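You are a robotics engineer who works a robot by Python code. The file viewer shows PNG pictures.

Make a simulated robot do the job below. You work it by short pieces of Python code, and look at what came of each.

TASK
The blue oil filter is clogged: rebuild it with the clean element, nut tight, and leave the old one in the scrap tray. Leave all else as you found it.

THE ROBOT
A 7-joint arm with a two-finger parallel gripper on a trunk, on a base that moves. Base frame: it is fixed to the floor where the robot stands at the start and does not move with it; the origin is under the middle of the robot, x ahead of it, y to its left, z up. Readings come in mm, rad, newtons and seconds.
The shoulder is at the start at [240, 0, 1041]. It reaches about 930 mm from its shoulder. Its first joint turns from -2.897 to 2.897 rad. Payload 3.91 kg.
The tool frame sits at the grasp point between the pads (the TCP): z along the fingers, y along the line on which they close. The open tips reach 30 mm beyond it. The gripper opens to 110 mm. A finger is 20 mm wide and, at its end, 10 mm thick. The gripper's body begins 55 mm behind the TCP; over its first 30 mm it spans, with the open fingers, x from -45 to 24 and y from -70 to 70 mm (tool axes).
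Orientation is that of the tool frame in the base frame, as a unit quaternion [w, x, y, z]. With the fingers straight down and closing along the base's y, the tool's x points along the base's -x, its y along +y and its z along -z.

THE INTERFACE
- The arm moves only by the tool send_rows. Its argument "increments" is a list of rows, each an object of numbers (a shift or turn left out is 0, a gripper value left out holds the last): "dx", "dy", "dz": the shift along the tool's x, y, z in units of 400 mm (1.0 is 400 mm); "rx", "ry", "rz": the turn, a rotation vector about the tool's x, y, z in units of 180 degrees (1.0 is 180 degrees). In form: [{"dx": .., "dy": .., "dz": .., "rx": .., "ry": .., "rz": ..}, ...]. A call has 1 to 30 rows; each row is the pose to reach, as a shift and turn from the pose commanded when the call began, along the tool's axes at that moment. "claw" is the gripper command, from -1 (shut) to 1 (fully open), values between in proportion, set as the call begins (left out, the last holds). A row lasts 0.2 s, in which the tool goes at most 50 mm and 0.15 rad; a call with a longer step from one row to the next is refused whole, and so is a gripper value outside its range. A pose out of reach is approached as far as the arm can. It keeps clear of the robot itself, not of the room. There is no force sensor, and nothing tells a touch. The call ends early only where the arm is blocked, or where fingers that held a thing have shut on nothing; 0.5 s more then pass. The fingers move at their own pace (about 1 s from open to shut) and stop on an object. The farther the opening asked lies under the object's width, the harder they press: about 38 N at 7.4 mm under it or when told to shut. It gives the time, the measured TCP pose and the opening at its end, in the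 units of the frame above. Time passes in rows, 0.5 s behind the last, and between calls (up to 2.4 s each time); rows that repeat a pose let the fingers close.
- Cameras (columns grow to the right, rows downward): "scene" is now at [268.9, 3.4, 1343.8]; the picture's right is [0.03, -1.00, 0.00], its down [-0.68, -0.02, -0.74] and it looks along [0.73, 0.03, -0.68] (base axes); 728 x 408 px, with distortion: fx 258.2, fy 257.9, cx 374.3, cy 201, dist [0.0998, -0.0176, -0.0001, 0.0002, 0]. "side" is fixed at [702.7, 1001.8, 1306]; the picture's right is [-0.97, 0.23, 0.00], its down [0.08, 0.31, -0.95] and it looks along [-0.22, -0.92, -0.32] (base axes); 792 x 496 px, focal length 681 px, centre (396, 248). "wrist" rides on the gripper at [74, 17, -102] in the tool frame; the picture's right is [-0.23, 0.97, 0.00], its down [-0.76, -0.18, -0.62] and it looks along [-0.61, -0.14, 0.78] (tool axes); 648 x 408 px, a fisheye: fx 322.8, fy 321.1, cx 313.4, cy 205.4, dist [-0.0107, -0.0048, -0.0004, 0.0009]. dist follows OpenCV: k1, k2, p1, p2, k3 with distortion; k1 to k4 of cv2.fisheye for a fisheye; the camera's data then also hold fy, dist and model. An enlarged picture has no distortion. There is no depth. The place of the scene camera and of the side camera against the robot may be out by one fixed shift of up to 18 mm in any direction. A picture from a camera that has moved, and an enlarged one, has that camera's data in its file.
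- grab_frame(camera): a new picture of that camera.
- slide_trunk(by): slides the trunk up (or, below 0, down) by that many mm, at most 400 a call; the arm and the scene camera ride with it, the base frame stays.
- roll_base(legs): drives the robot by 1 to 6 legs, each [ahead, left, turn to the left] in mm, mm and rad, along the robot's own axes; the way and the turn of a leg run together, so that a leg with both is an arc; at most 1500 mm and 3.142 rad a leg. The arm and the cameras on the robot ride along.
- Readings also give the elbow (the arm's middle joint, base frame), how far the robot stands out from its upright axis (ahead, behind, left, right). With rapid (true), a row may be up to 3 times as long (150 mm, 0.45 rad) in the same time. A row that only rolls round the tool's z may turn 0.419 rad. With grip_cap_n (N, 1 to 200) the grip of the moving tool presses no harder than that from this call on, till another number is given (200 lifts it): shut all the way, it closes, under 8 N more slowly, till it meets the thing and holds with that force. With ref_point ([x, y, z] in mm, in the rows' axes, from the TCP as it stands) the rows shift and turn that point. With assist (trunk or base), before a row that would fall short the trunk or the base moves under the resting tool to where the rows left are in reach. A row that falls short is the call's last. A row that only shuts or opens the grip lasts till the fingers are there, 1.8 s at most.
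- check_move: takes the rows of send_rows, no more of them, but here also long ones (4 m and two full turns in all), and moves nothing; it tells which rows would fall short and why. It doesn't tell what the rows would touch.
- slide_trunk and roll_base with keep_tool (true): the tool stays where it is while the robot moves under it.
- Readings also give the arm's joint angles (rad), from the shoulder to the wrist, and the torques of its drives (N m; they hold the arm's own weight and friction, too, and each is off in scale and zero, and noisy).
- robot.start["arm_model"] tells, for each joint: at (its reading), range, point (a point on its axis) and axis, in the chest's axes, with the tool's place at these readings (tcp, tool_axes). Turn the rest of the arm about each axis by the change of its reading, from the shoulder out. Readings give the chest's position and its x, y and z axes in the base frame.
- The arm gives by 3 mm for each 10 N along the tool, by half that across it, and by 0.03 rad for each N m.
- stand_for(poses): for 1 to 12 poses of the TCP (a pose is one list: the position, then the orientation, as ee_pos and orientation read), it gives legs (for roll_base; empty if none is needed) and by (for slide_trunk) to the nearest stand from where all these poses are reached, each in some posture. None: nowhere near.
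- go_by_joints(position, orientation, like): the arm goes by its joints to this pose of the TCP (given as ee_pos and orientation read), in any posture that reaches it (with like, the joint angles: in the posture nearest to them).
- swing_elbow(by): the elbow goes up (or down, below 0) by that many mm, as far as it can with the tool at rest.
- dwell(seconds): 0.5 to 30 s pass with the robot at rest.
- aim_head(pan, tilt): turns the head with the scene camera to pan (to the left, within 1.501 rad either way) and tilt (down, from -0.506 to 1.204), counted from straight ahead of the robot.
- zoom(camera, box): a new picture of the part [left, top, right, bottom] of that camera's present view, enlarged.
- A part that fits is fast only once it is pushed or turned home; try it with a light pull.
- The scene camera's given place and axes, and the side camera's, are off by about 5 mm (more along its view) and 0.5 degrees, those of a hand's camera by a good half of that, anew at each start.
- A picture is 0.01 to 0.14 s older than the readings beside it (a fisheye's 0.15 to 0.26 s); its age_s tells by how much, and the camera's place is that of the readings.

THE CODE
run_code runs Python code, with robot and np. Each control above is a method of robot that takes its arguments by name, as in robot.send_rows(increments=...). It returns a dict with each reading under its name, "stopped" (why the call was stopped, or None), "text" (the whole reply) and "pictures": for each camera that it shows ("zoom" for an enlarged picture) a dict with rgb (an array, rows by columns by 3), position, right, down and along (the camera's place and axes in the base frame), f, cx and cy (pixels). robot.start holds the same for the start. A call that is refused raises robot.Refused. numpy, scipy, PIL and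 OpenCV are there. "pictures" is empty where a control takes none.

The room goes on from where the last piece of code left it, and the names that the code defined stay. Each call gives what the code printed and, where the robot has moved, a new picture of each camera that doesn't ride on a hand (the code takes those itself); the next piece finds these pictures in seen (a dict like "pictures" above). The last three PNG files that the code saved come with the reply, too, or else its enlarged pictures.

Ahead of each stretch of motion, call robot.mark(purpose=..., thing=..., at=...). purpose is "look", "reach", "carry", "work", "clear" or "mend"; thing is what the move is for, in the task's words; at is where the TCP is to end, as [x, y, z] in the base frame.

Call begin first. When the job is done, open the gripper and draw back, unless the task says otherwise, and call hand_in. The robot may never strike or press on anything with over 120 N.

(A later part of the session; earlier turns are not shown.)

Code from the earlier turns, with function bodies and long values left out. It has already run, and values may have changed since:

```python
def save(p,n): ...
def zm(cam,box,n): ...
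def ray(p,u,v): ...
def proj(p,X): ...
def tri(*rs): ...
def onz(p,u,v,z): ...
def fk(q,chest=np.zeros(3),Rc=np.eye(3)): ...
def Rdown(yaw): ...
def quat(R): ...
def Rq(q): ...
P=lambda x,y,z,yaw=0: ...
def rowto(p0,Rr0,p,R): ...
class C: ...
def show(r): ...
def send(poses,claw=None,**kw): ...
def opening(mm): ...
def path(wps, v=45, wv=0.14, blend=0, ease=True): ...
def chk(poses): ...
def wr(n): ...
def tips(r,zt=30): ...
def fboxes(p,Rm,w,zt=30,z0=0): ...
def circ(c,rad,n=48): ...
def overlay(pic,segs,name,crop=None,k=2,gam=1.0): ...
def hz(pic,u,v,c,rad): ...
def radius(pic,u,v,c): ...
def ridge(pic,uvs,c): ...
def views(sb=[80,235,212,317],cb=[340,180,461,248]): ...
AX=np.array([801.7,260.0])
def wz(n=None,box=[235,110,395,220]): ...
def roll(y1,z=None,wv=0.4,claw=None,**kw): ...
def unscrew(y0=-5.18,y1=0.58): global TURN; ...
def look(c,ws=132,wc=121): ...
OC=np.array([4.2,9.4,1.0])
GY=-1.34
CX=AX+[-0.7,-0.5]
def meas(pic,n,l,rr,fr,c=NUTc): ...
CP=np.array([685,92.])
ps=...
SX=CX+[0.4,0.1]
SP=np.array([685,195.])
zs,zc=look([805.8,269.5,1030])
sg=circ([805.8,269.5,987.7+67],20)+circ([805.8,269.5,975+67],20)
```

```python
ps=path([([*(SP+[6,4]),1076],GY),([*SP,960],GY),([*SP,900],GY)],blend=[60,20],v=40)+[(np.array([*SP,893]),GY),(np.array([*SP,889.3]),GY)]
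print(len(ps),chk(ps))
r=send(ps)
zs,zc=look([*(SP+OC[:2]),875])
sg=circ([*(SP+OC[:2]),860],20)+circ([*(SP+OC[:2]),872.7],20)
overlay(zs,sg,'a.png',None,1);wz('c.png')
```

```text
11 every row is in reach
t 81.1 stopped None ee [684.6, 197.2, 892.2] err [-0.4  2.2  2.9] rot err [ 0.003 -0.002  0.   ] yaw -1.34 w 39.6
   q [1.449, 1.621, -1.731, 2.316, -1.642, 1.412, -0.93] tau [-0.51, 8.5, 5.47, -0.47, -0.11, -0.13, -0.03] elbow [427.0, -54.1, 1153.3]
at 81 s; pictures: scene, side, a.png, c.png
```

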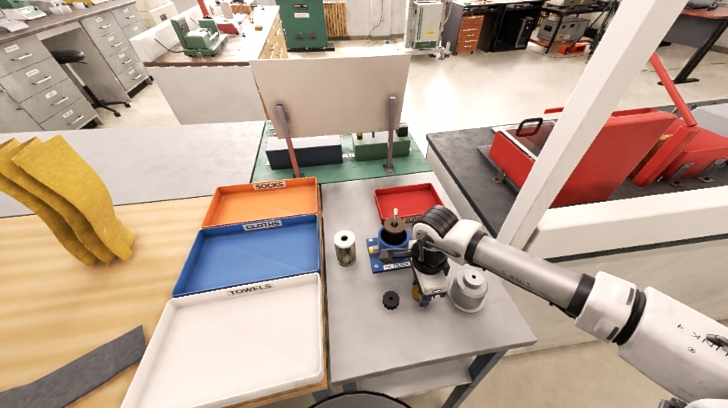

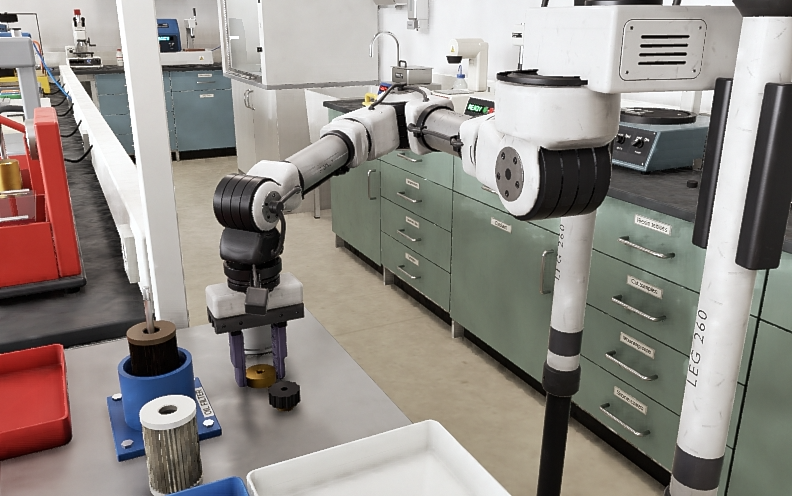

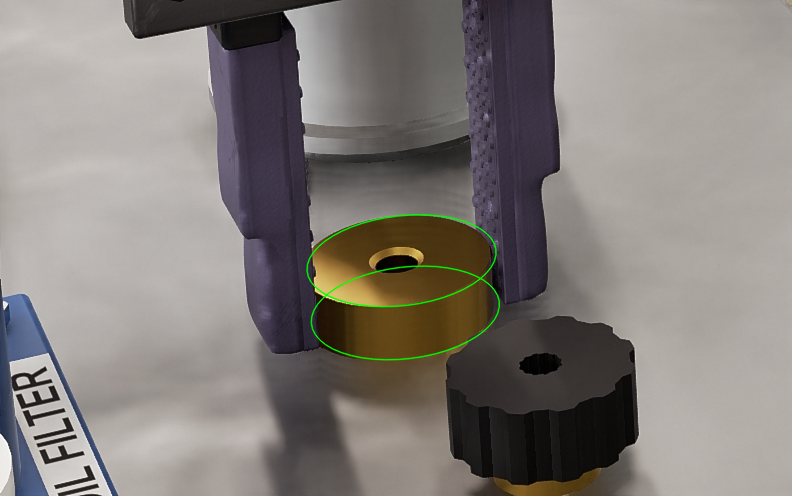

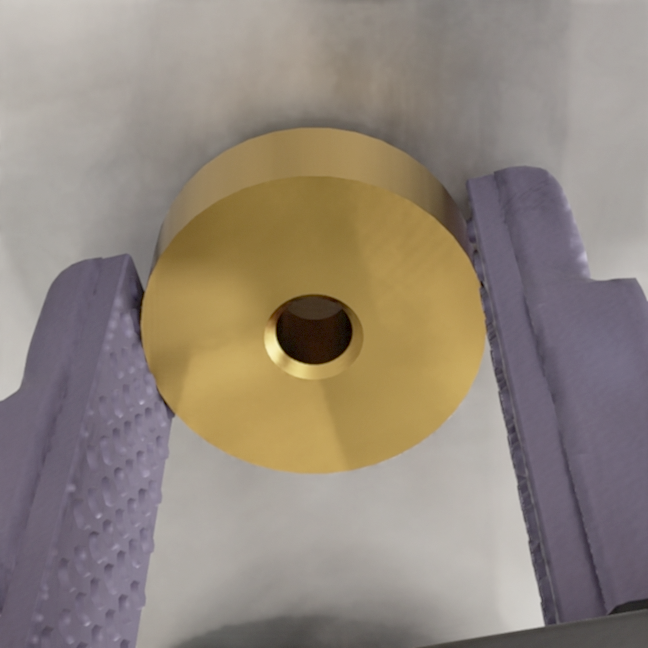

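```python
robot.mark(purpose='clear',thing='brass spacer',at=[*SP,890])
send([([*SP,890],GY)],claw=opening(70))
robot.mark(purpose='reach',thing='old element',at=[*SX,981])
r=send(path([([*SP,1000],GY),([*(SP+[30,16]),1075],GY),([*SX,1078],GY),([*SX,981],GY)],blend=[20,35,30],v=42))
zs,zc=look([805.8,269.5,985],150)
sg=fboxes(np.r_[AX,C.p[2]]+OC,Rdown(C.yaw),71)+circ([805.8,269.5,974.6],26)
overlay(zs,sg,'a.png',None,1);overlay(zc,sg,'b.png',None,1);wz('c.png',[215,90,415,290])
```

```text
t 81.9 stopped None ee [685.2, 198.3, 889.7] err [ 0.2  3.3 -0.3] rot err [ 0.006 -0.005 -0.003] yaw -1.34 w 70.4
   q [1.447, 1.621, -1.733, 2.316, -1.646, 1.412, -0.93] tau [0.48, 9.28, 6.71, 1.1, -0.09, -0.1, 0.1] elbow [428.9, -53.5, 1152.2]
t 84.4 stopped None ee [803.2, 261.0, 982.1] err [1.8 1.4 1.1] rot err [ 0.005 -0.004 -0.003] yaw -1.34 w 70.4
   q [1.08, 1.761, -1.574, 1.969, -1.396, 1.489, -0.918] tau [0.6, 10.67, 7.17, -0.57, -0.16, -0.15, 0.03] elbow [545.2, 6.4, 1209.2]
at 84 s; pictures: scene, side, a.png, b.png, c.png
```

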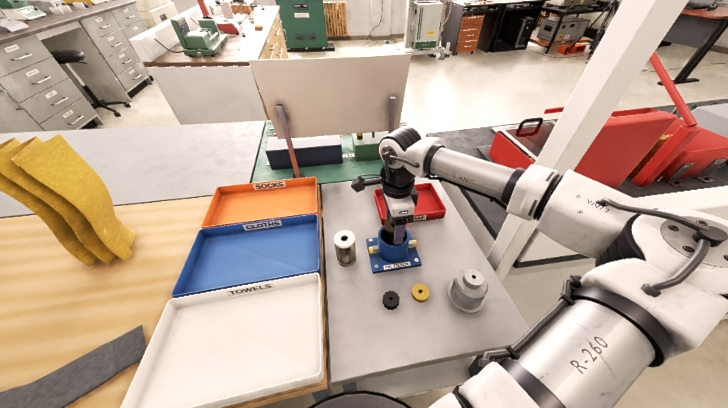

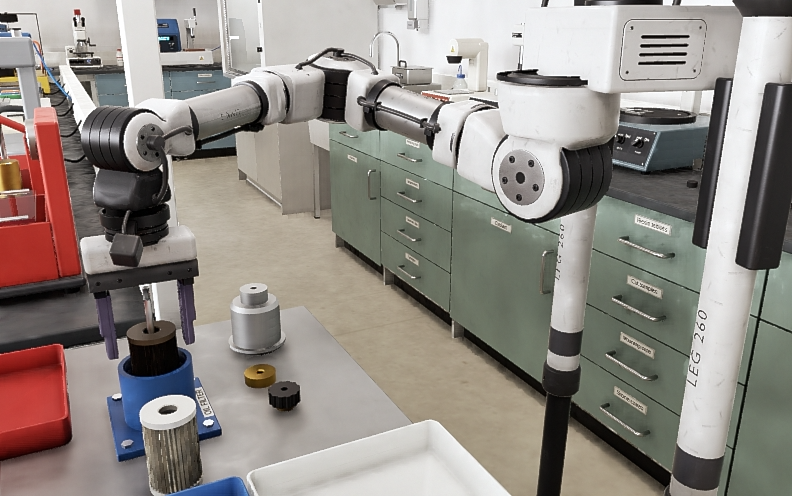

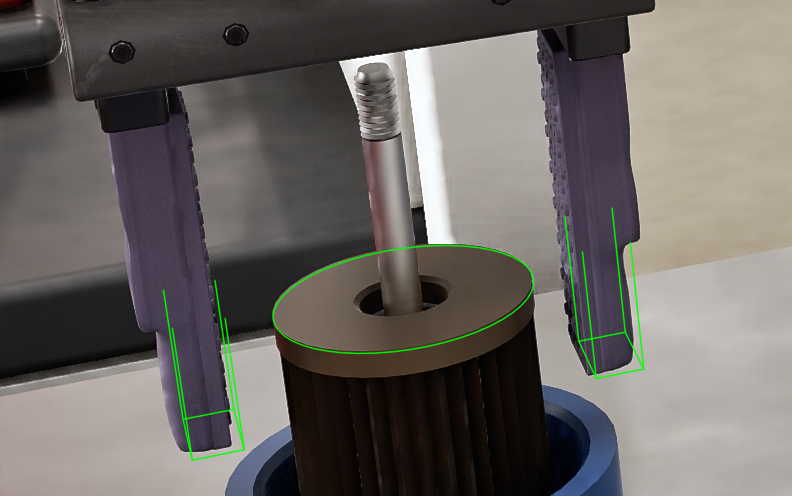

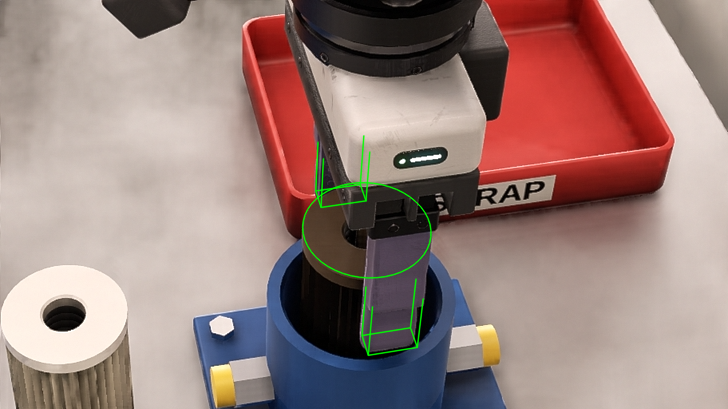

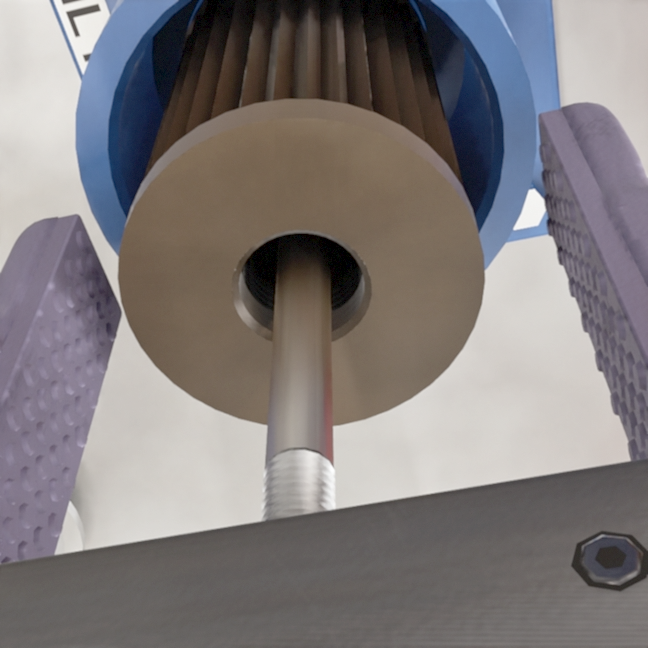

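```python
EX=SX+[-1.3,-0.3]
r=send([([*EX,980.5],GY)],claw=-1,grip_cap_n=28)
wel=wz(None,[215,90,415,290])
TP=np.array([972,208.])
robot.mark(purpose='carry',thing='old element: to the scrap tray',at=[*TP,953])
r=send([([*EX,z],GY) for z in (985,996,1018,1048,1080,1110,1128,1136)])
zs,zc=look([805.8,269.5,1050],260,200)
sg=circ([805.8,269.5,974.6+155.5],26)+circ([805.8,269.5,890.5+155.5],26)
overlay(zs,sg,'a.png',None,1)
_,zin=look([805.8,269.5,930]);overlay(zin,[],'b.png',[200,50,540,330],3,0.6);wel2=wz('c.png',[215,90,415,290])
```

```text
t 85.6 stopped None ee [800.8, 260.7, 981.2] err [0.7 1.4 0.7] rot err [ 0.006 -0.005 -0.003] yaw -1.34 w 51.6
   q [1.087, 1.759, -1.576, 1.976, -1.4, 1.487, -0.918] tau [0.27, 10.6, 7.26, -0.61, -0.01, 0.03, -0.05] elbow [547.3, 1.4, 1207.9]
t 87.5 stopped None ee [798.8, 259.9, 1137.1] err [-1.3  0.6  1.1] rot err [ 0.006 -0.005 -0.003] yaw -1.34 w 51.6
   q [1.091, 1.941, -1.314, 1.833, -1.145, 1.7, -0.981] tau [-0.39, 10.49, 6.87, -2.3, -0.08, -0.09, 0.08] elbow [533.5, 20.8, 1276.7]
at 88 s; pictures: scene, side, a.png, b.png, c.png
```

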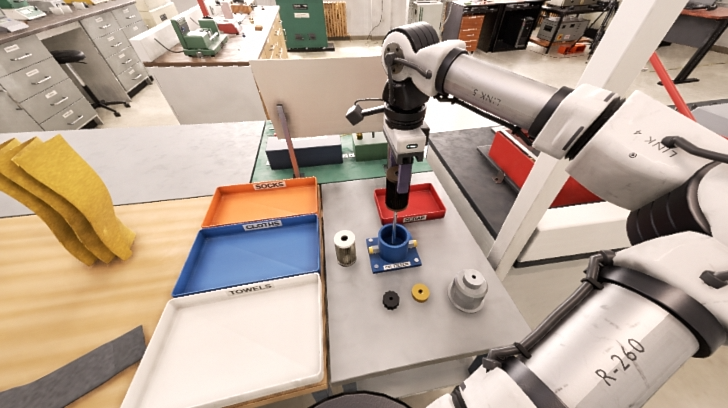

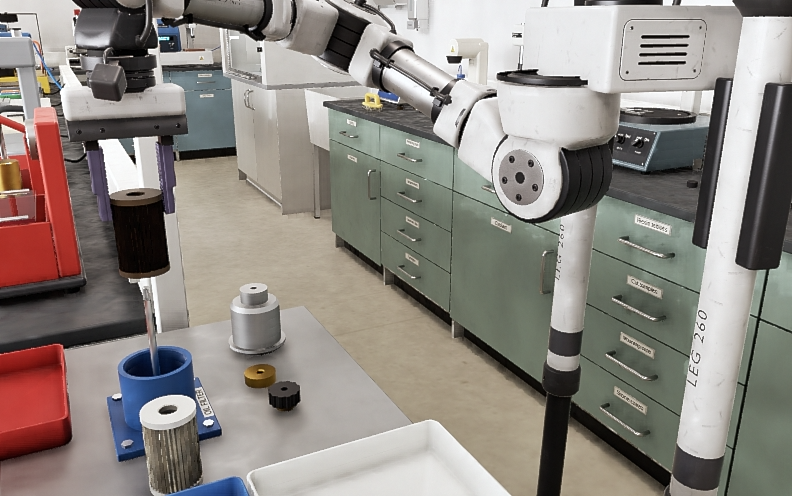

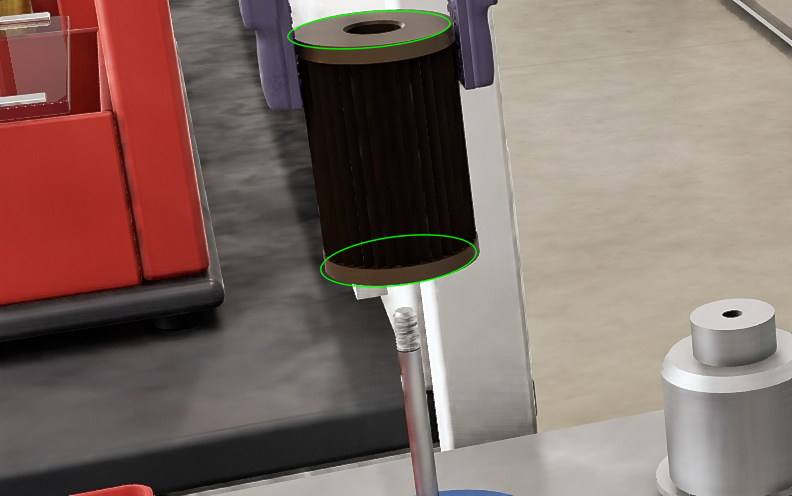

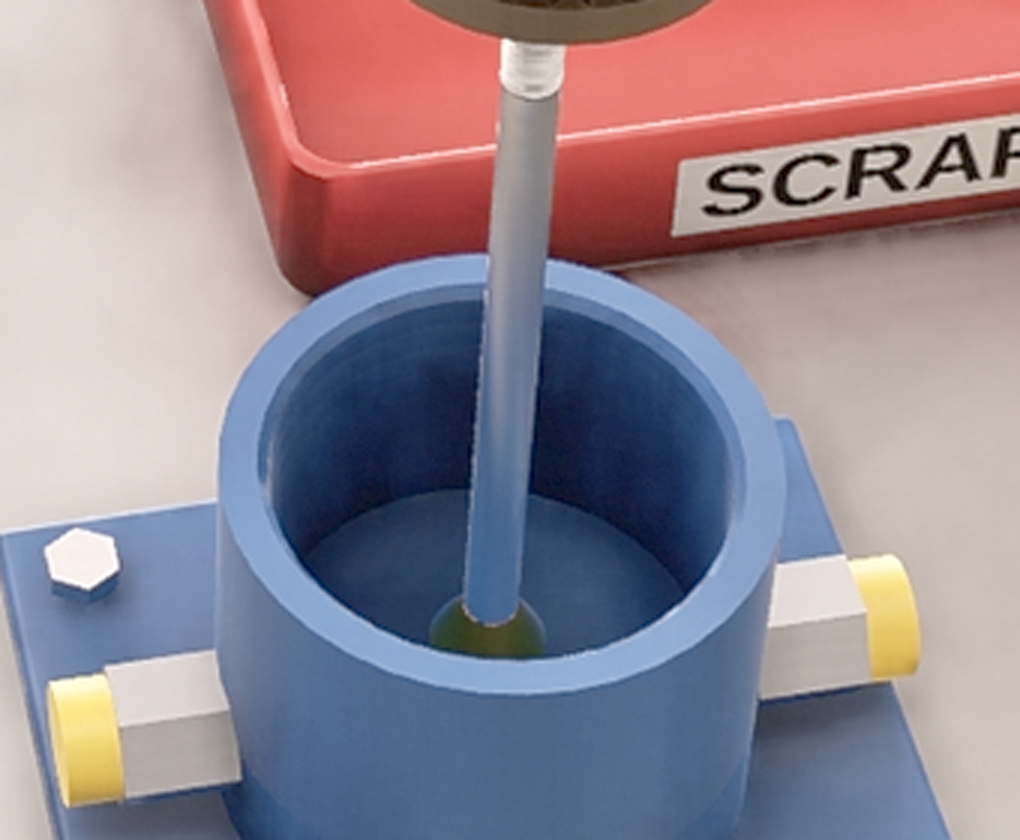

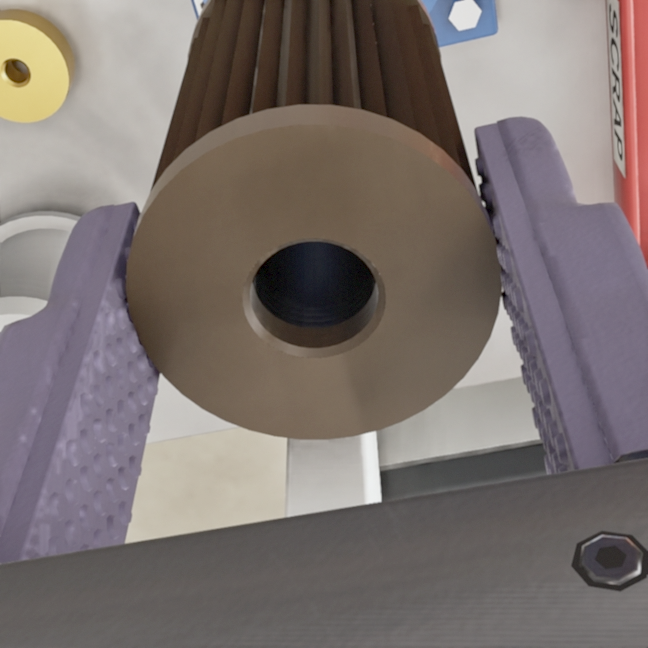

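```python
TP=np.array([977,207.])
ps=path([([*(TP+[-12,4]),1138],GY),([*TP,1020],GY),([*TP,964],GY)],blend=[70,20],v=40)+[(np.array([*TP,956]),GY),(np.array([*TP,952]),GY)]
print(len(ps),chk(ps))
r=send(ps)
zs,zc=look([*(TP+OC[:2]),900],160)
sg=circ([*(TP+OC[:2]),863],26)+circ([*(TP+OC[:2]),947],26)
overlay(zs,sg,'a.png',None,1);overlay(zc,sg,'b.png',None,1);wz('c.png',[215,90,415,290])
```

```text
12 every row is in reach
t 90.1 stopped None ee [978.1, 209.5, 954.7] err [1.1 2.5 2.7] rot err [ 0.006 -0.005 -0.003] yaw -1.34 w 51.6
   q [0.742, 1.66, -1.649, 1.192, -1.457, 1.525, -1.354] tau [0.04, 13.66, 5.7, -0.8, -0.11, -0.09, -0.08] elbow [637.2, 84.3, 1171.0]
at 90 s; pictures: scene, side, a.png, b.png, c.png
```

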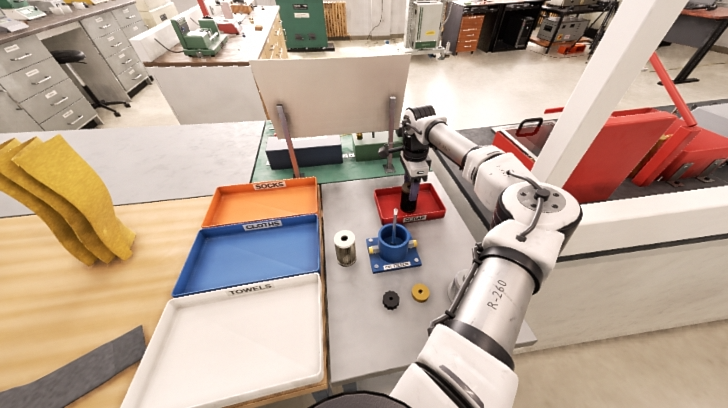

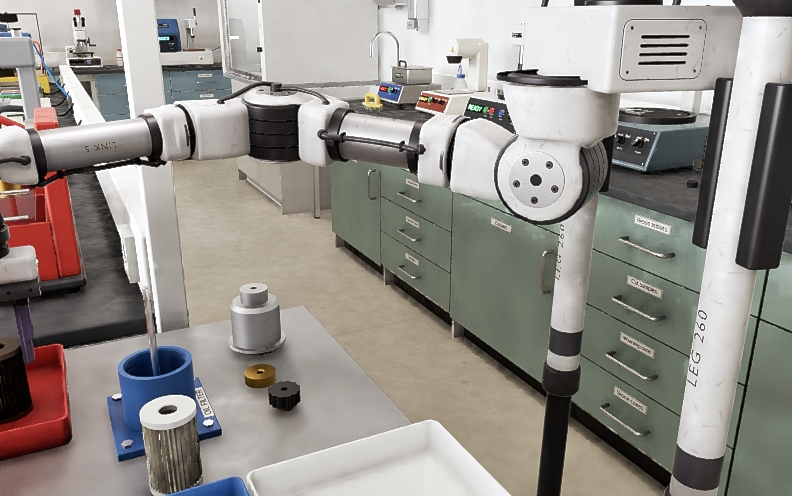

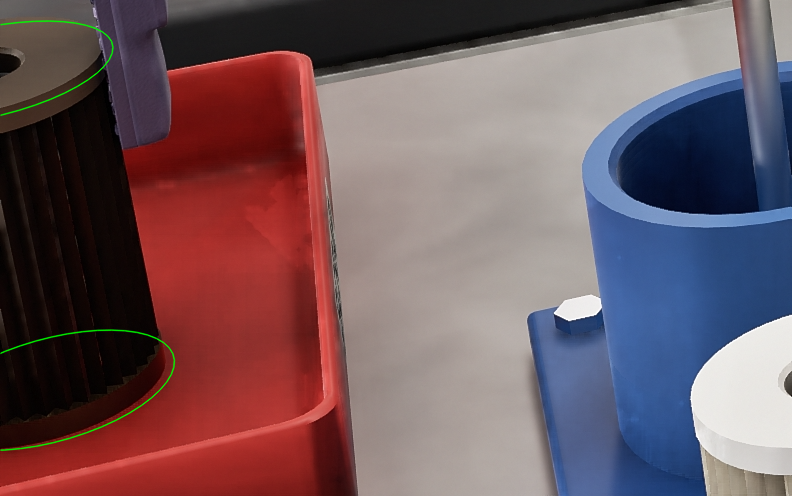

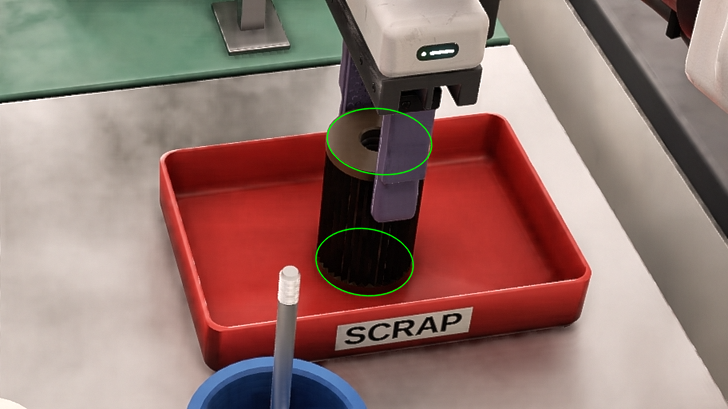

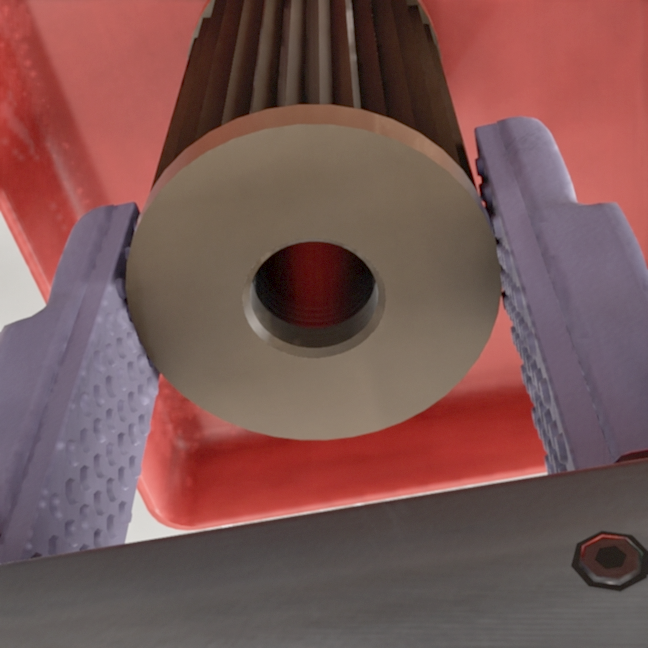

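```python
robot.mark(purpose='clear',thing='old element',at=[*TP,952])
send([(C.p,GY)],claw=opening(72))
NE=np.array([777.7,382.0])
robot.mark(purpose='reach',thing='clean element',at=[*NE,950.5])
r=send(path([([*TP,1025],GY),([875,335,1040],GY),([*NE,1025],GY),([*NE,950.5],GY)],blend=[30,60,30],v=42))
zs,zc=look([782.5,392,935],150)
sg=fboxes(np.r_[782.5,392,951.5],Rdown(C.yaw),73)+circ([782.5,392,944.5],26)
overlay(zs,sg,'a.png',None,1);overlay(zc,sg,'b.png',None,1);wz('c.png',[215,90,415,290])
```

```text
t 90.9 stopped None ee [979.3, 208.2, 954.1] err [2.3 1.2 2.1] rot err [ 0.006 -0.005 -0.003] yaw -1.34 w 72.5
   q [0.744, 1.658, -1.651, 1.196, -1.459, 1.522, -1.354] tau [0.49, 15.78, 7.17, -0.17, -0.04, -0.16, 0.11] elbow [638.7, 83.8, 1171.4]
t 93.5 stopped None ee [777.7, 384.4, 950.7] err [0.  2.4 0.2] rot err [ 0.003 -0.005 -0.003] yaw -1.34 w 72.5
   q [0.827, 1.745, -1.637, 2.044, -1.449, 1.429, -0.597] tau [0.65, 10.48, 7.38, -0.6, -0.04, -0.17, 0.0] elbow [613.0, 63.7, 1200.2]
at 94 s; pictures: scene, side, a.png, b.png, c.png
```

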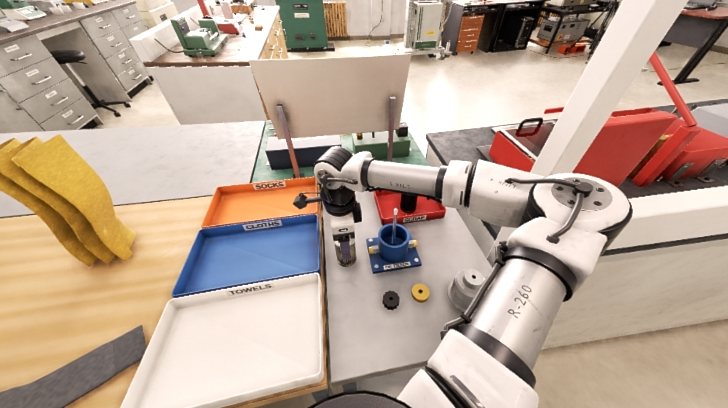

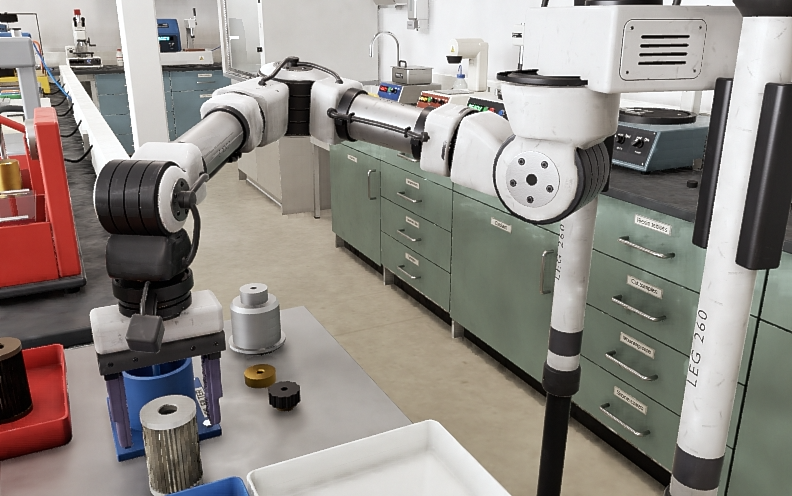

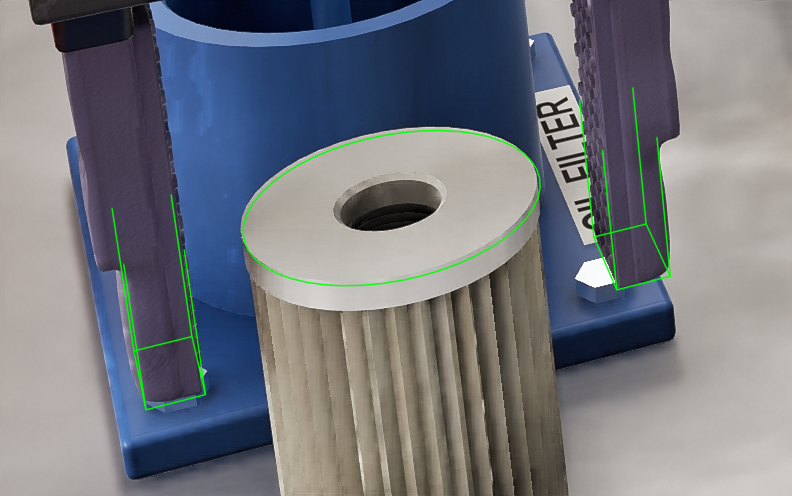

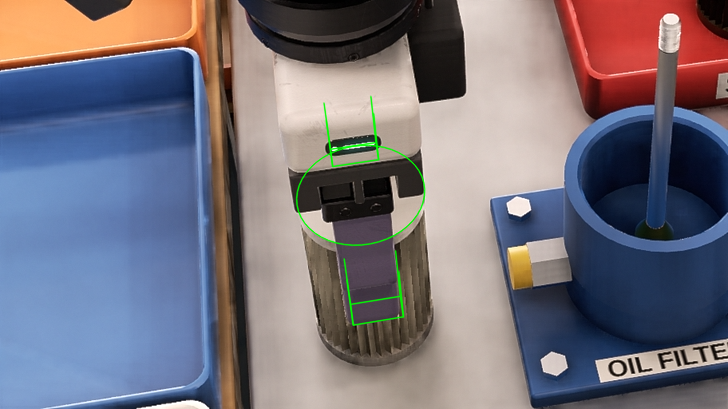

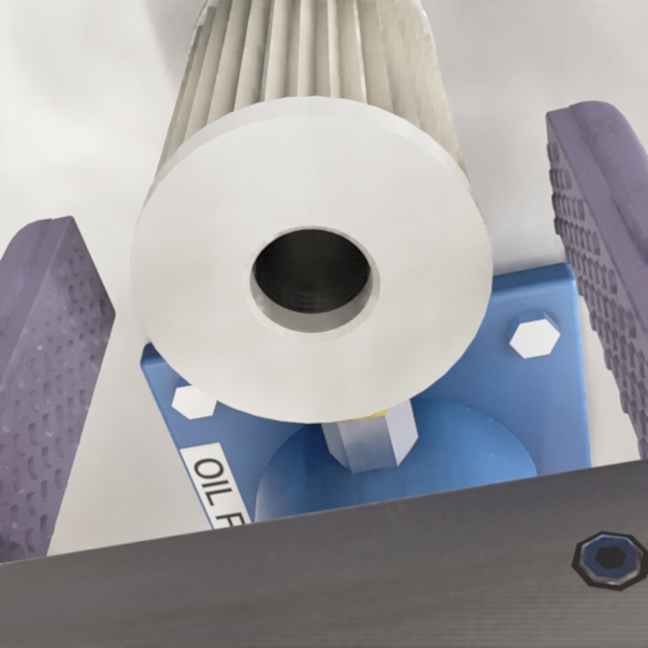

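```python
NE2=NE+[0,-0.4]
send([([*NE2,950],GY)],claw=-1)
robot.mark(purpose='carry',thing='clean element: into the blue oil filter',at=[*CX,980])
r=send([([*NE2,957],GY)]+[p for p in path([([*NE2,1060],GY),([785,340,1140],GY),([*CX,1142],GY),([*CX,1124],GY)],blend=[30,35,18],v=38) if p[0][2]>960])
zs,zc=look([805.8,269.5,1065],200,140)
dz=1124-950
sg=circ([805.8,269.5,944.5+dz],26)+circ([805.8,269.5,860.3+dz],26)
overlay(zs,sg,'a.png',None,1);overlay(zc,sg,'b.png',None,1);wz('c.png',[215,90,415,290])
```

```text
t 95.3 stopped None ee [778.6, 383.0, 951.6] err [0.9 1.4 1.6] rot err [ 0.005 -0.007 -0.003] yaw -1.34 w 51.2
   q [0.831, 1.745, -1.637, 2.042, -1.447, 1.429, -0.602] tau [0.44, 10.42, 7.41, -0.66, -0.03, -0.05, 0.06] elbow [615.2, 62.7, 1200.3]
t 97.8 stopped None ee [799.2, 260.0, 1124.5] err [-1.8  0.5  0.5] rot err [ 0.003 -0.005 -0.003] yaw -1.34 w 51.2
   q [1.08, 1.878, -1.3, 1.854, -1.197, 1.726, -0.955] tau [0.3, 10.29, 7.32, -1.53, -0.09, -0.16, 0.08] elbow [538.3, 17.6, 1256.3]
at 98 s; pictures: scene, side, a.png, b.png, c.png
```

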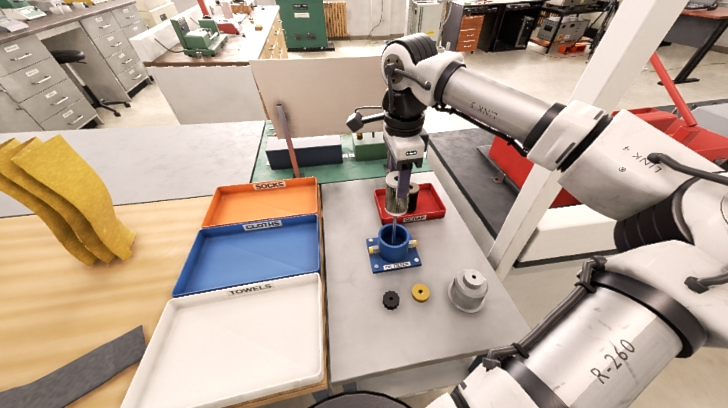

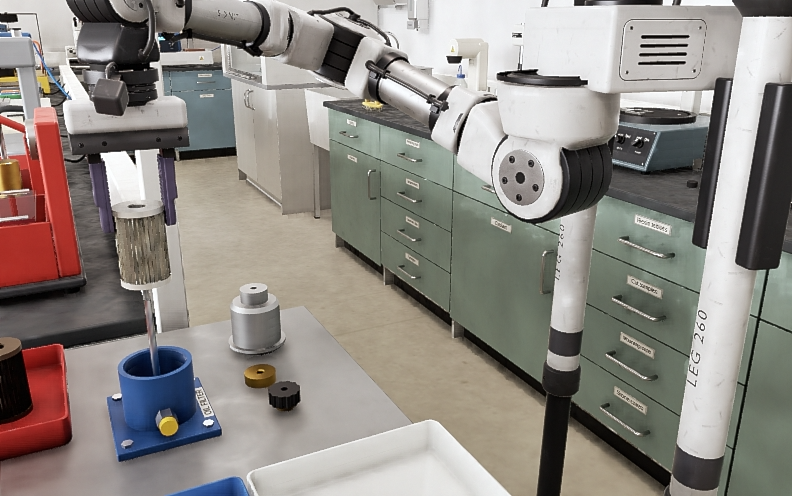

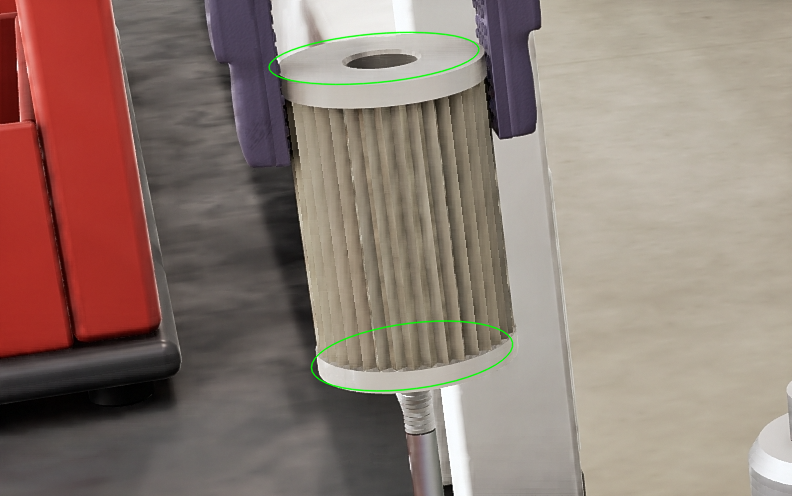

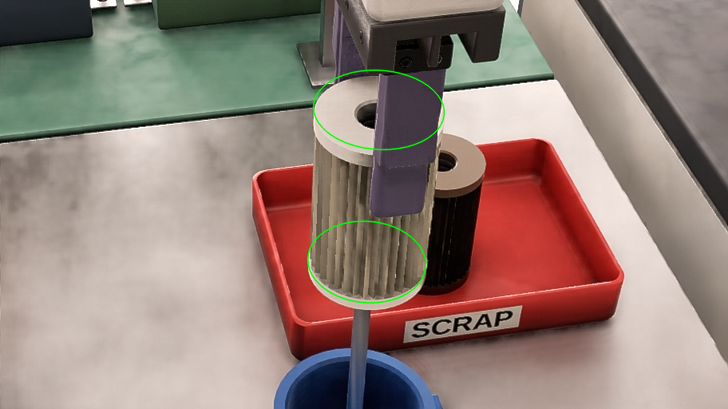

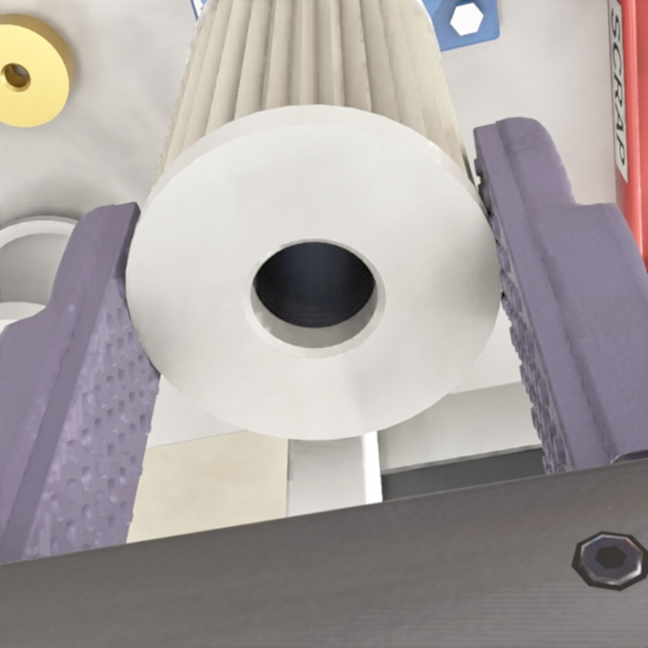

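```python
def xy(z): 
    t=(z-980)/(1124-980);return (1-t)*(EX+[0.2,0])+t*(CX+[0.6,0])
r=send([([*xy(z),z],GY) for z in (1118,1108,1090,1065,1040,1018,1003,993,986,981,978.5)])
zs,zc=look([805.8,269.5,985],150)
sg=circ([805.8,269.5,974.6],26)
overlay(zs,sg,'a.png',None,1);overlay(zc,sg,'b.png',None,1);wz('c.png',[215,90,415,290])
```

```text
t 100.3 stopped None ee [800.9, 261.5, 981.8] err [0.614 2.202 3.3  ] rot err [ 0.004 -0.008  0.   ] yaw -1.34 w 51.2
   q [1.089, 1.709, -1.541, 1.981, -1.436, 1.534, -0.908] tau [0.79, 9.48, 6.01, -0.09, 0.35, 0.01, 0.07] elbow [547.6, 3.0, 1193.3]
at 100 s; pictures: scene, side, a.png, b.png, c.png
```

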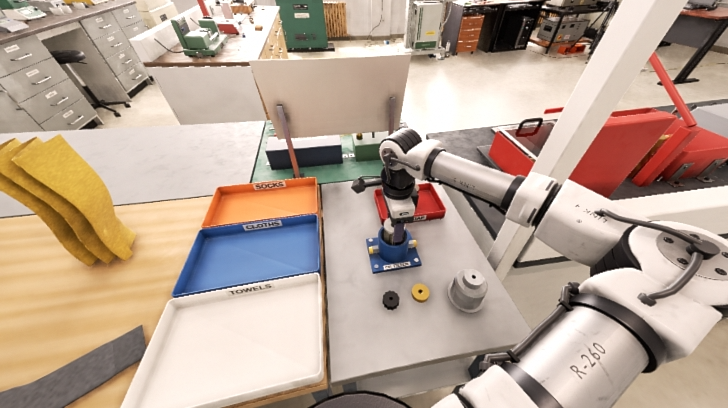

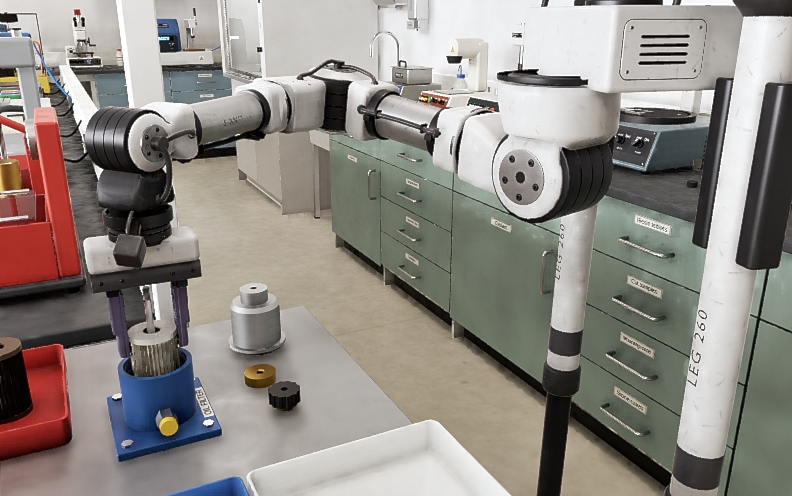

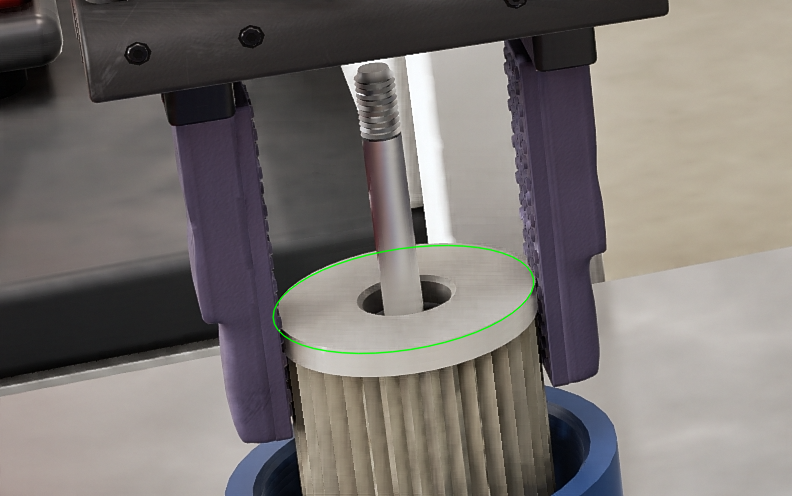

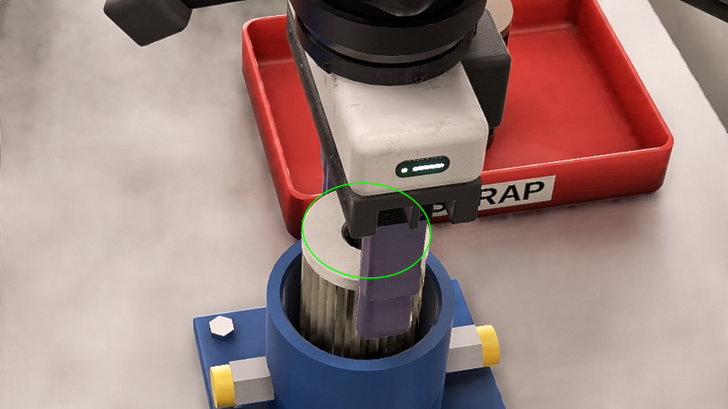

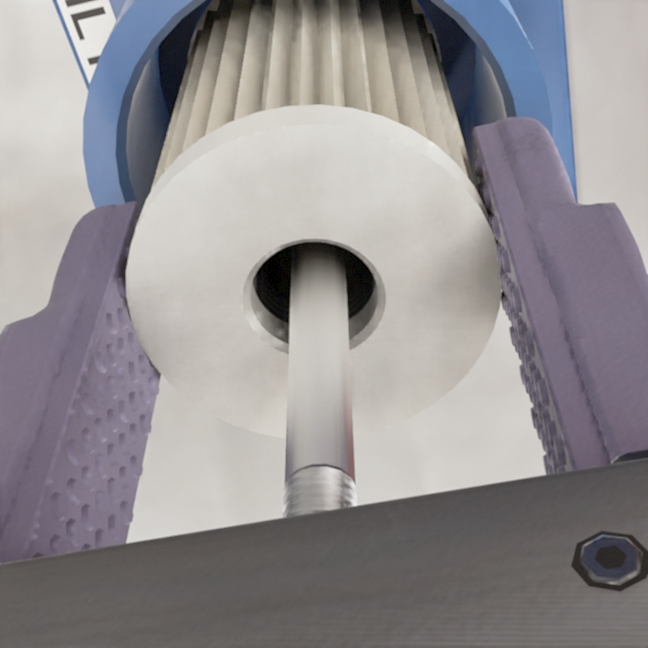

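```python
robot.mark(purpose='clear',thing='clean element',at=[*EX,1070])
send([(C.p,GY)],claw=opening(66))
robot.mark(purpose='reach',thing='brass spacer',at=[*SP,890.5])
r=send(path([([*CX,1080],GY),([*(SP+[25,14]),1072],GY),([*SP,990],GY),([*SP,896],GY)],blend=[28,40,20],v=42)+[(np.array([*SP,890.5]),GY)])
zs,zc=look([*(SP+OC[:2]),875])
sg=circ([*(SP+OC[:2]),872.7],20)+fboxes(np.r_[SP+OC[:2],892],Rdown(GY),67)
overlay(zs,sg,'a.png',None,1);wz('c.png')
zs,zc=look([805.8,269.5,985],150)
overlay(zs,circ([805.8,269.5,974.6],26),'b.png',None,1)
```

```text
t 101.0 stopped None ee [800.1, 259.5, 980.4] err [-0.186  0.202  1.9  ] rot err [ 0.004 -0.001 -0.003] yaw -1.34 w 66.1
   q [1.086, 1.707, -1.545, 1.977, -1.433, 1.536, -0.909] tau [-0.21, 10.94, 7.35, -0.68, 0.13, 0.04, 0.02] elbow [547.7, 1.9, 1189.0]
t 103.5 stopped None ee [684.7, 197.2, 890.5] err [-0.3  2.2  0. ] rot err [ 0.006  0.001 -0.003] yaw -1.34 w 66.1
   q [1.456, 1.56, -1.712, 2.311, -1.67, 1.47, -0.939] tau [0.6, 9.56, 6.85, 1.04, -0.05, -0.11, 0.01] elbow [424.6, -52.0, 1133.8]
at 104 s; pictures: scene, side, a.png, c.png, b.png
```

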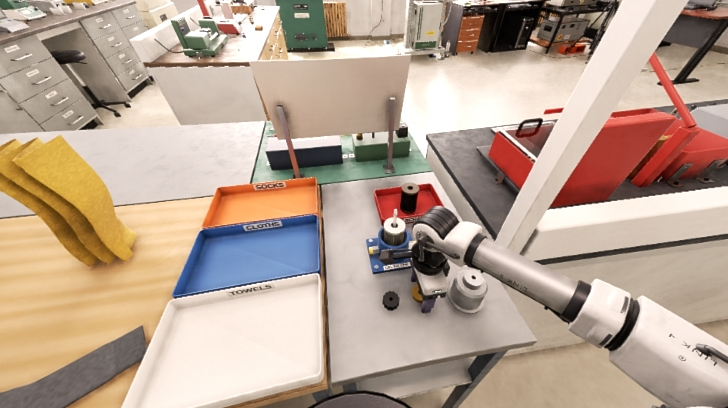

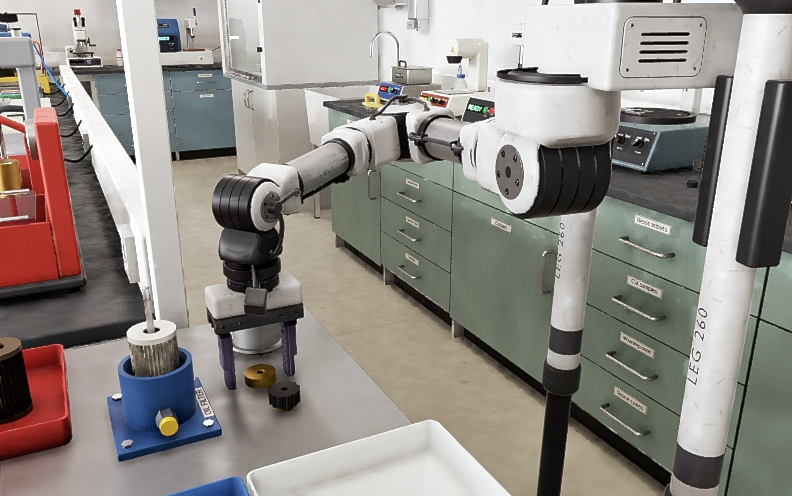

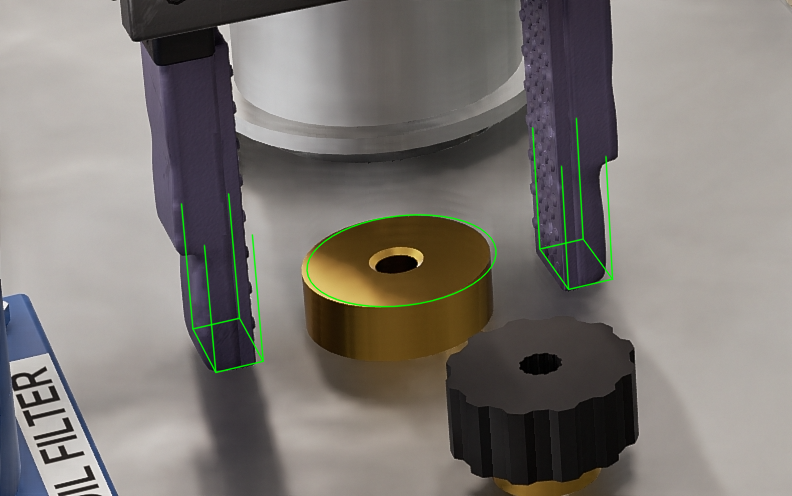

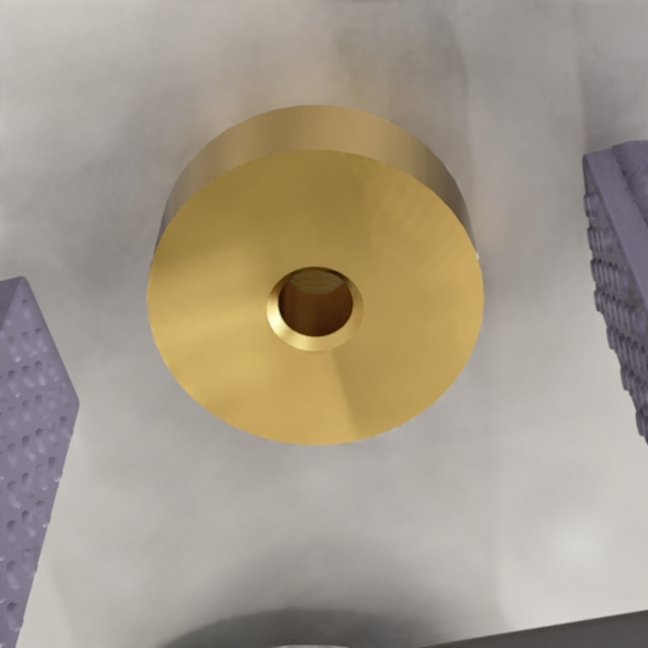

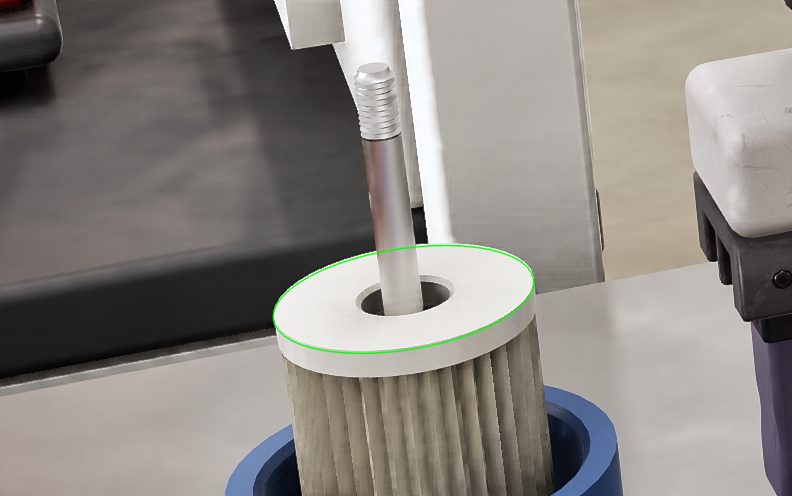

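```python
send([([*SP,890.3],GY)],claw=-1,grip_cap_n=200)
robot.mark(purpose='carry',thing='brass spacer: onto the clean element',at=[*SX,1005])
r=send(path([([*SP,1000],GY),([*(SP+[28,15]),1078],GY),([*SX,1082],GY),([*SX,1066],GY)],blend=[20,40,16],v=40)+[(np.array([*SX,1061]),GY)])
```

```text
t 104.9 stopped None ee [684.6, 197.2, 890.8] err [-0.4  2.2  0.5] rot err [ 0.004 -0.001 -0.003] yaw -1.34 w 38.9
   q [1.456, 1.562, -1.712, 2.311, -1.67, 1.47, -0.939] tau [0.28, 9.32, 6.27, 0.72, -0.05, -0.09, 0.01] elbow [425.6, -51.6, 1134.7]
t 107.2 stopped None ee [800.2, 260.1, 1062.1] err [-1.2  0.5  1.1] rot err [ 0.006  0.001 -0.003] yaw -1.34 w 38.9
   q [1.087, 1.805, -1.407, 1.922, -1.292, 1.635, -0.935] tau [0.69, 11.03, 8.47, -0.95, -0.07, -0.11, 0.05] elbow [543.5, 6.5, 1233.3]
at 107 s; pictures: scene, side
```

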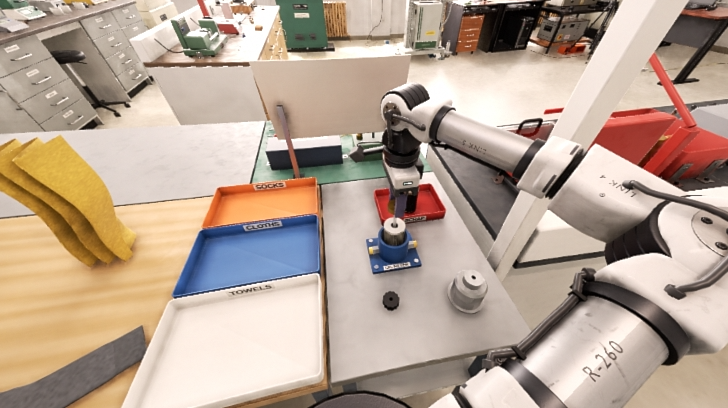

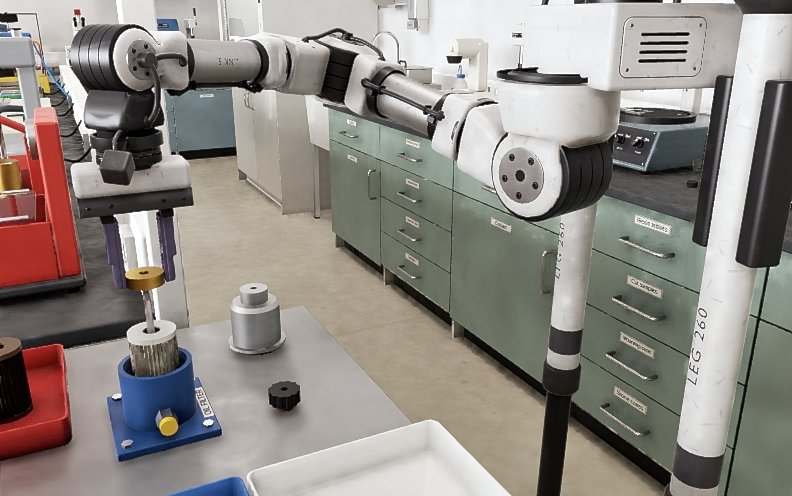

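```python
zs,zc=look([805.8,269.5,1030])
sg=circ([805.8,269.5,987.7+56],20)+circ([805.8,269.5,975+56],20)
overlay(zs,sg,'a.png',[200,100,600,400],2);overlay(zc,sg,'b.png',[270,100,470,280],4);wsp3=wz('c.png')
```

```text
at 107 s; pictures: a.png, b.png, c.png
```

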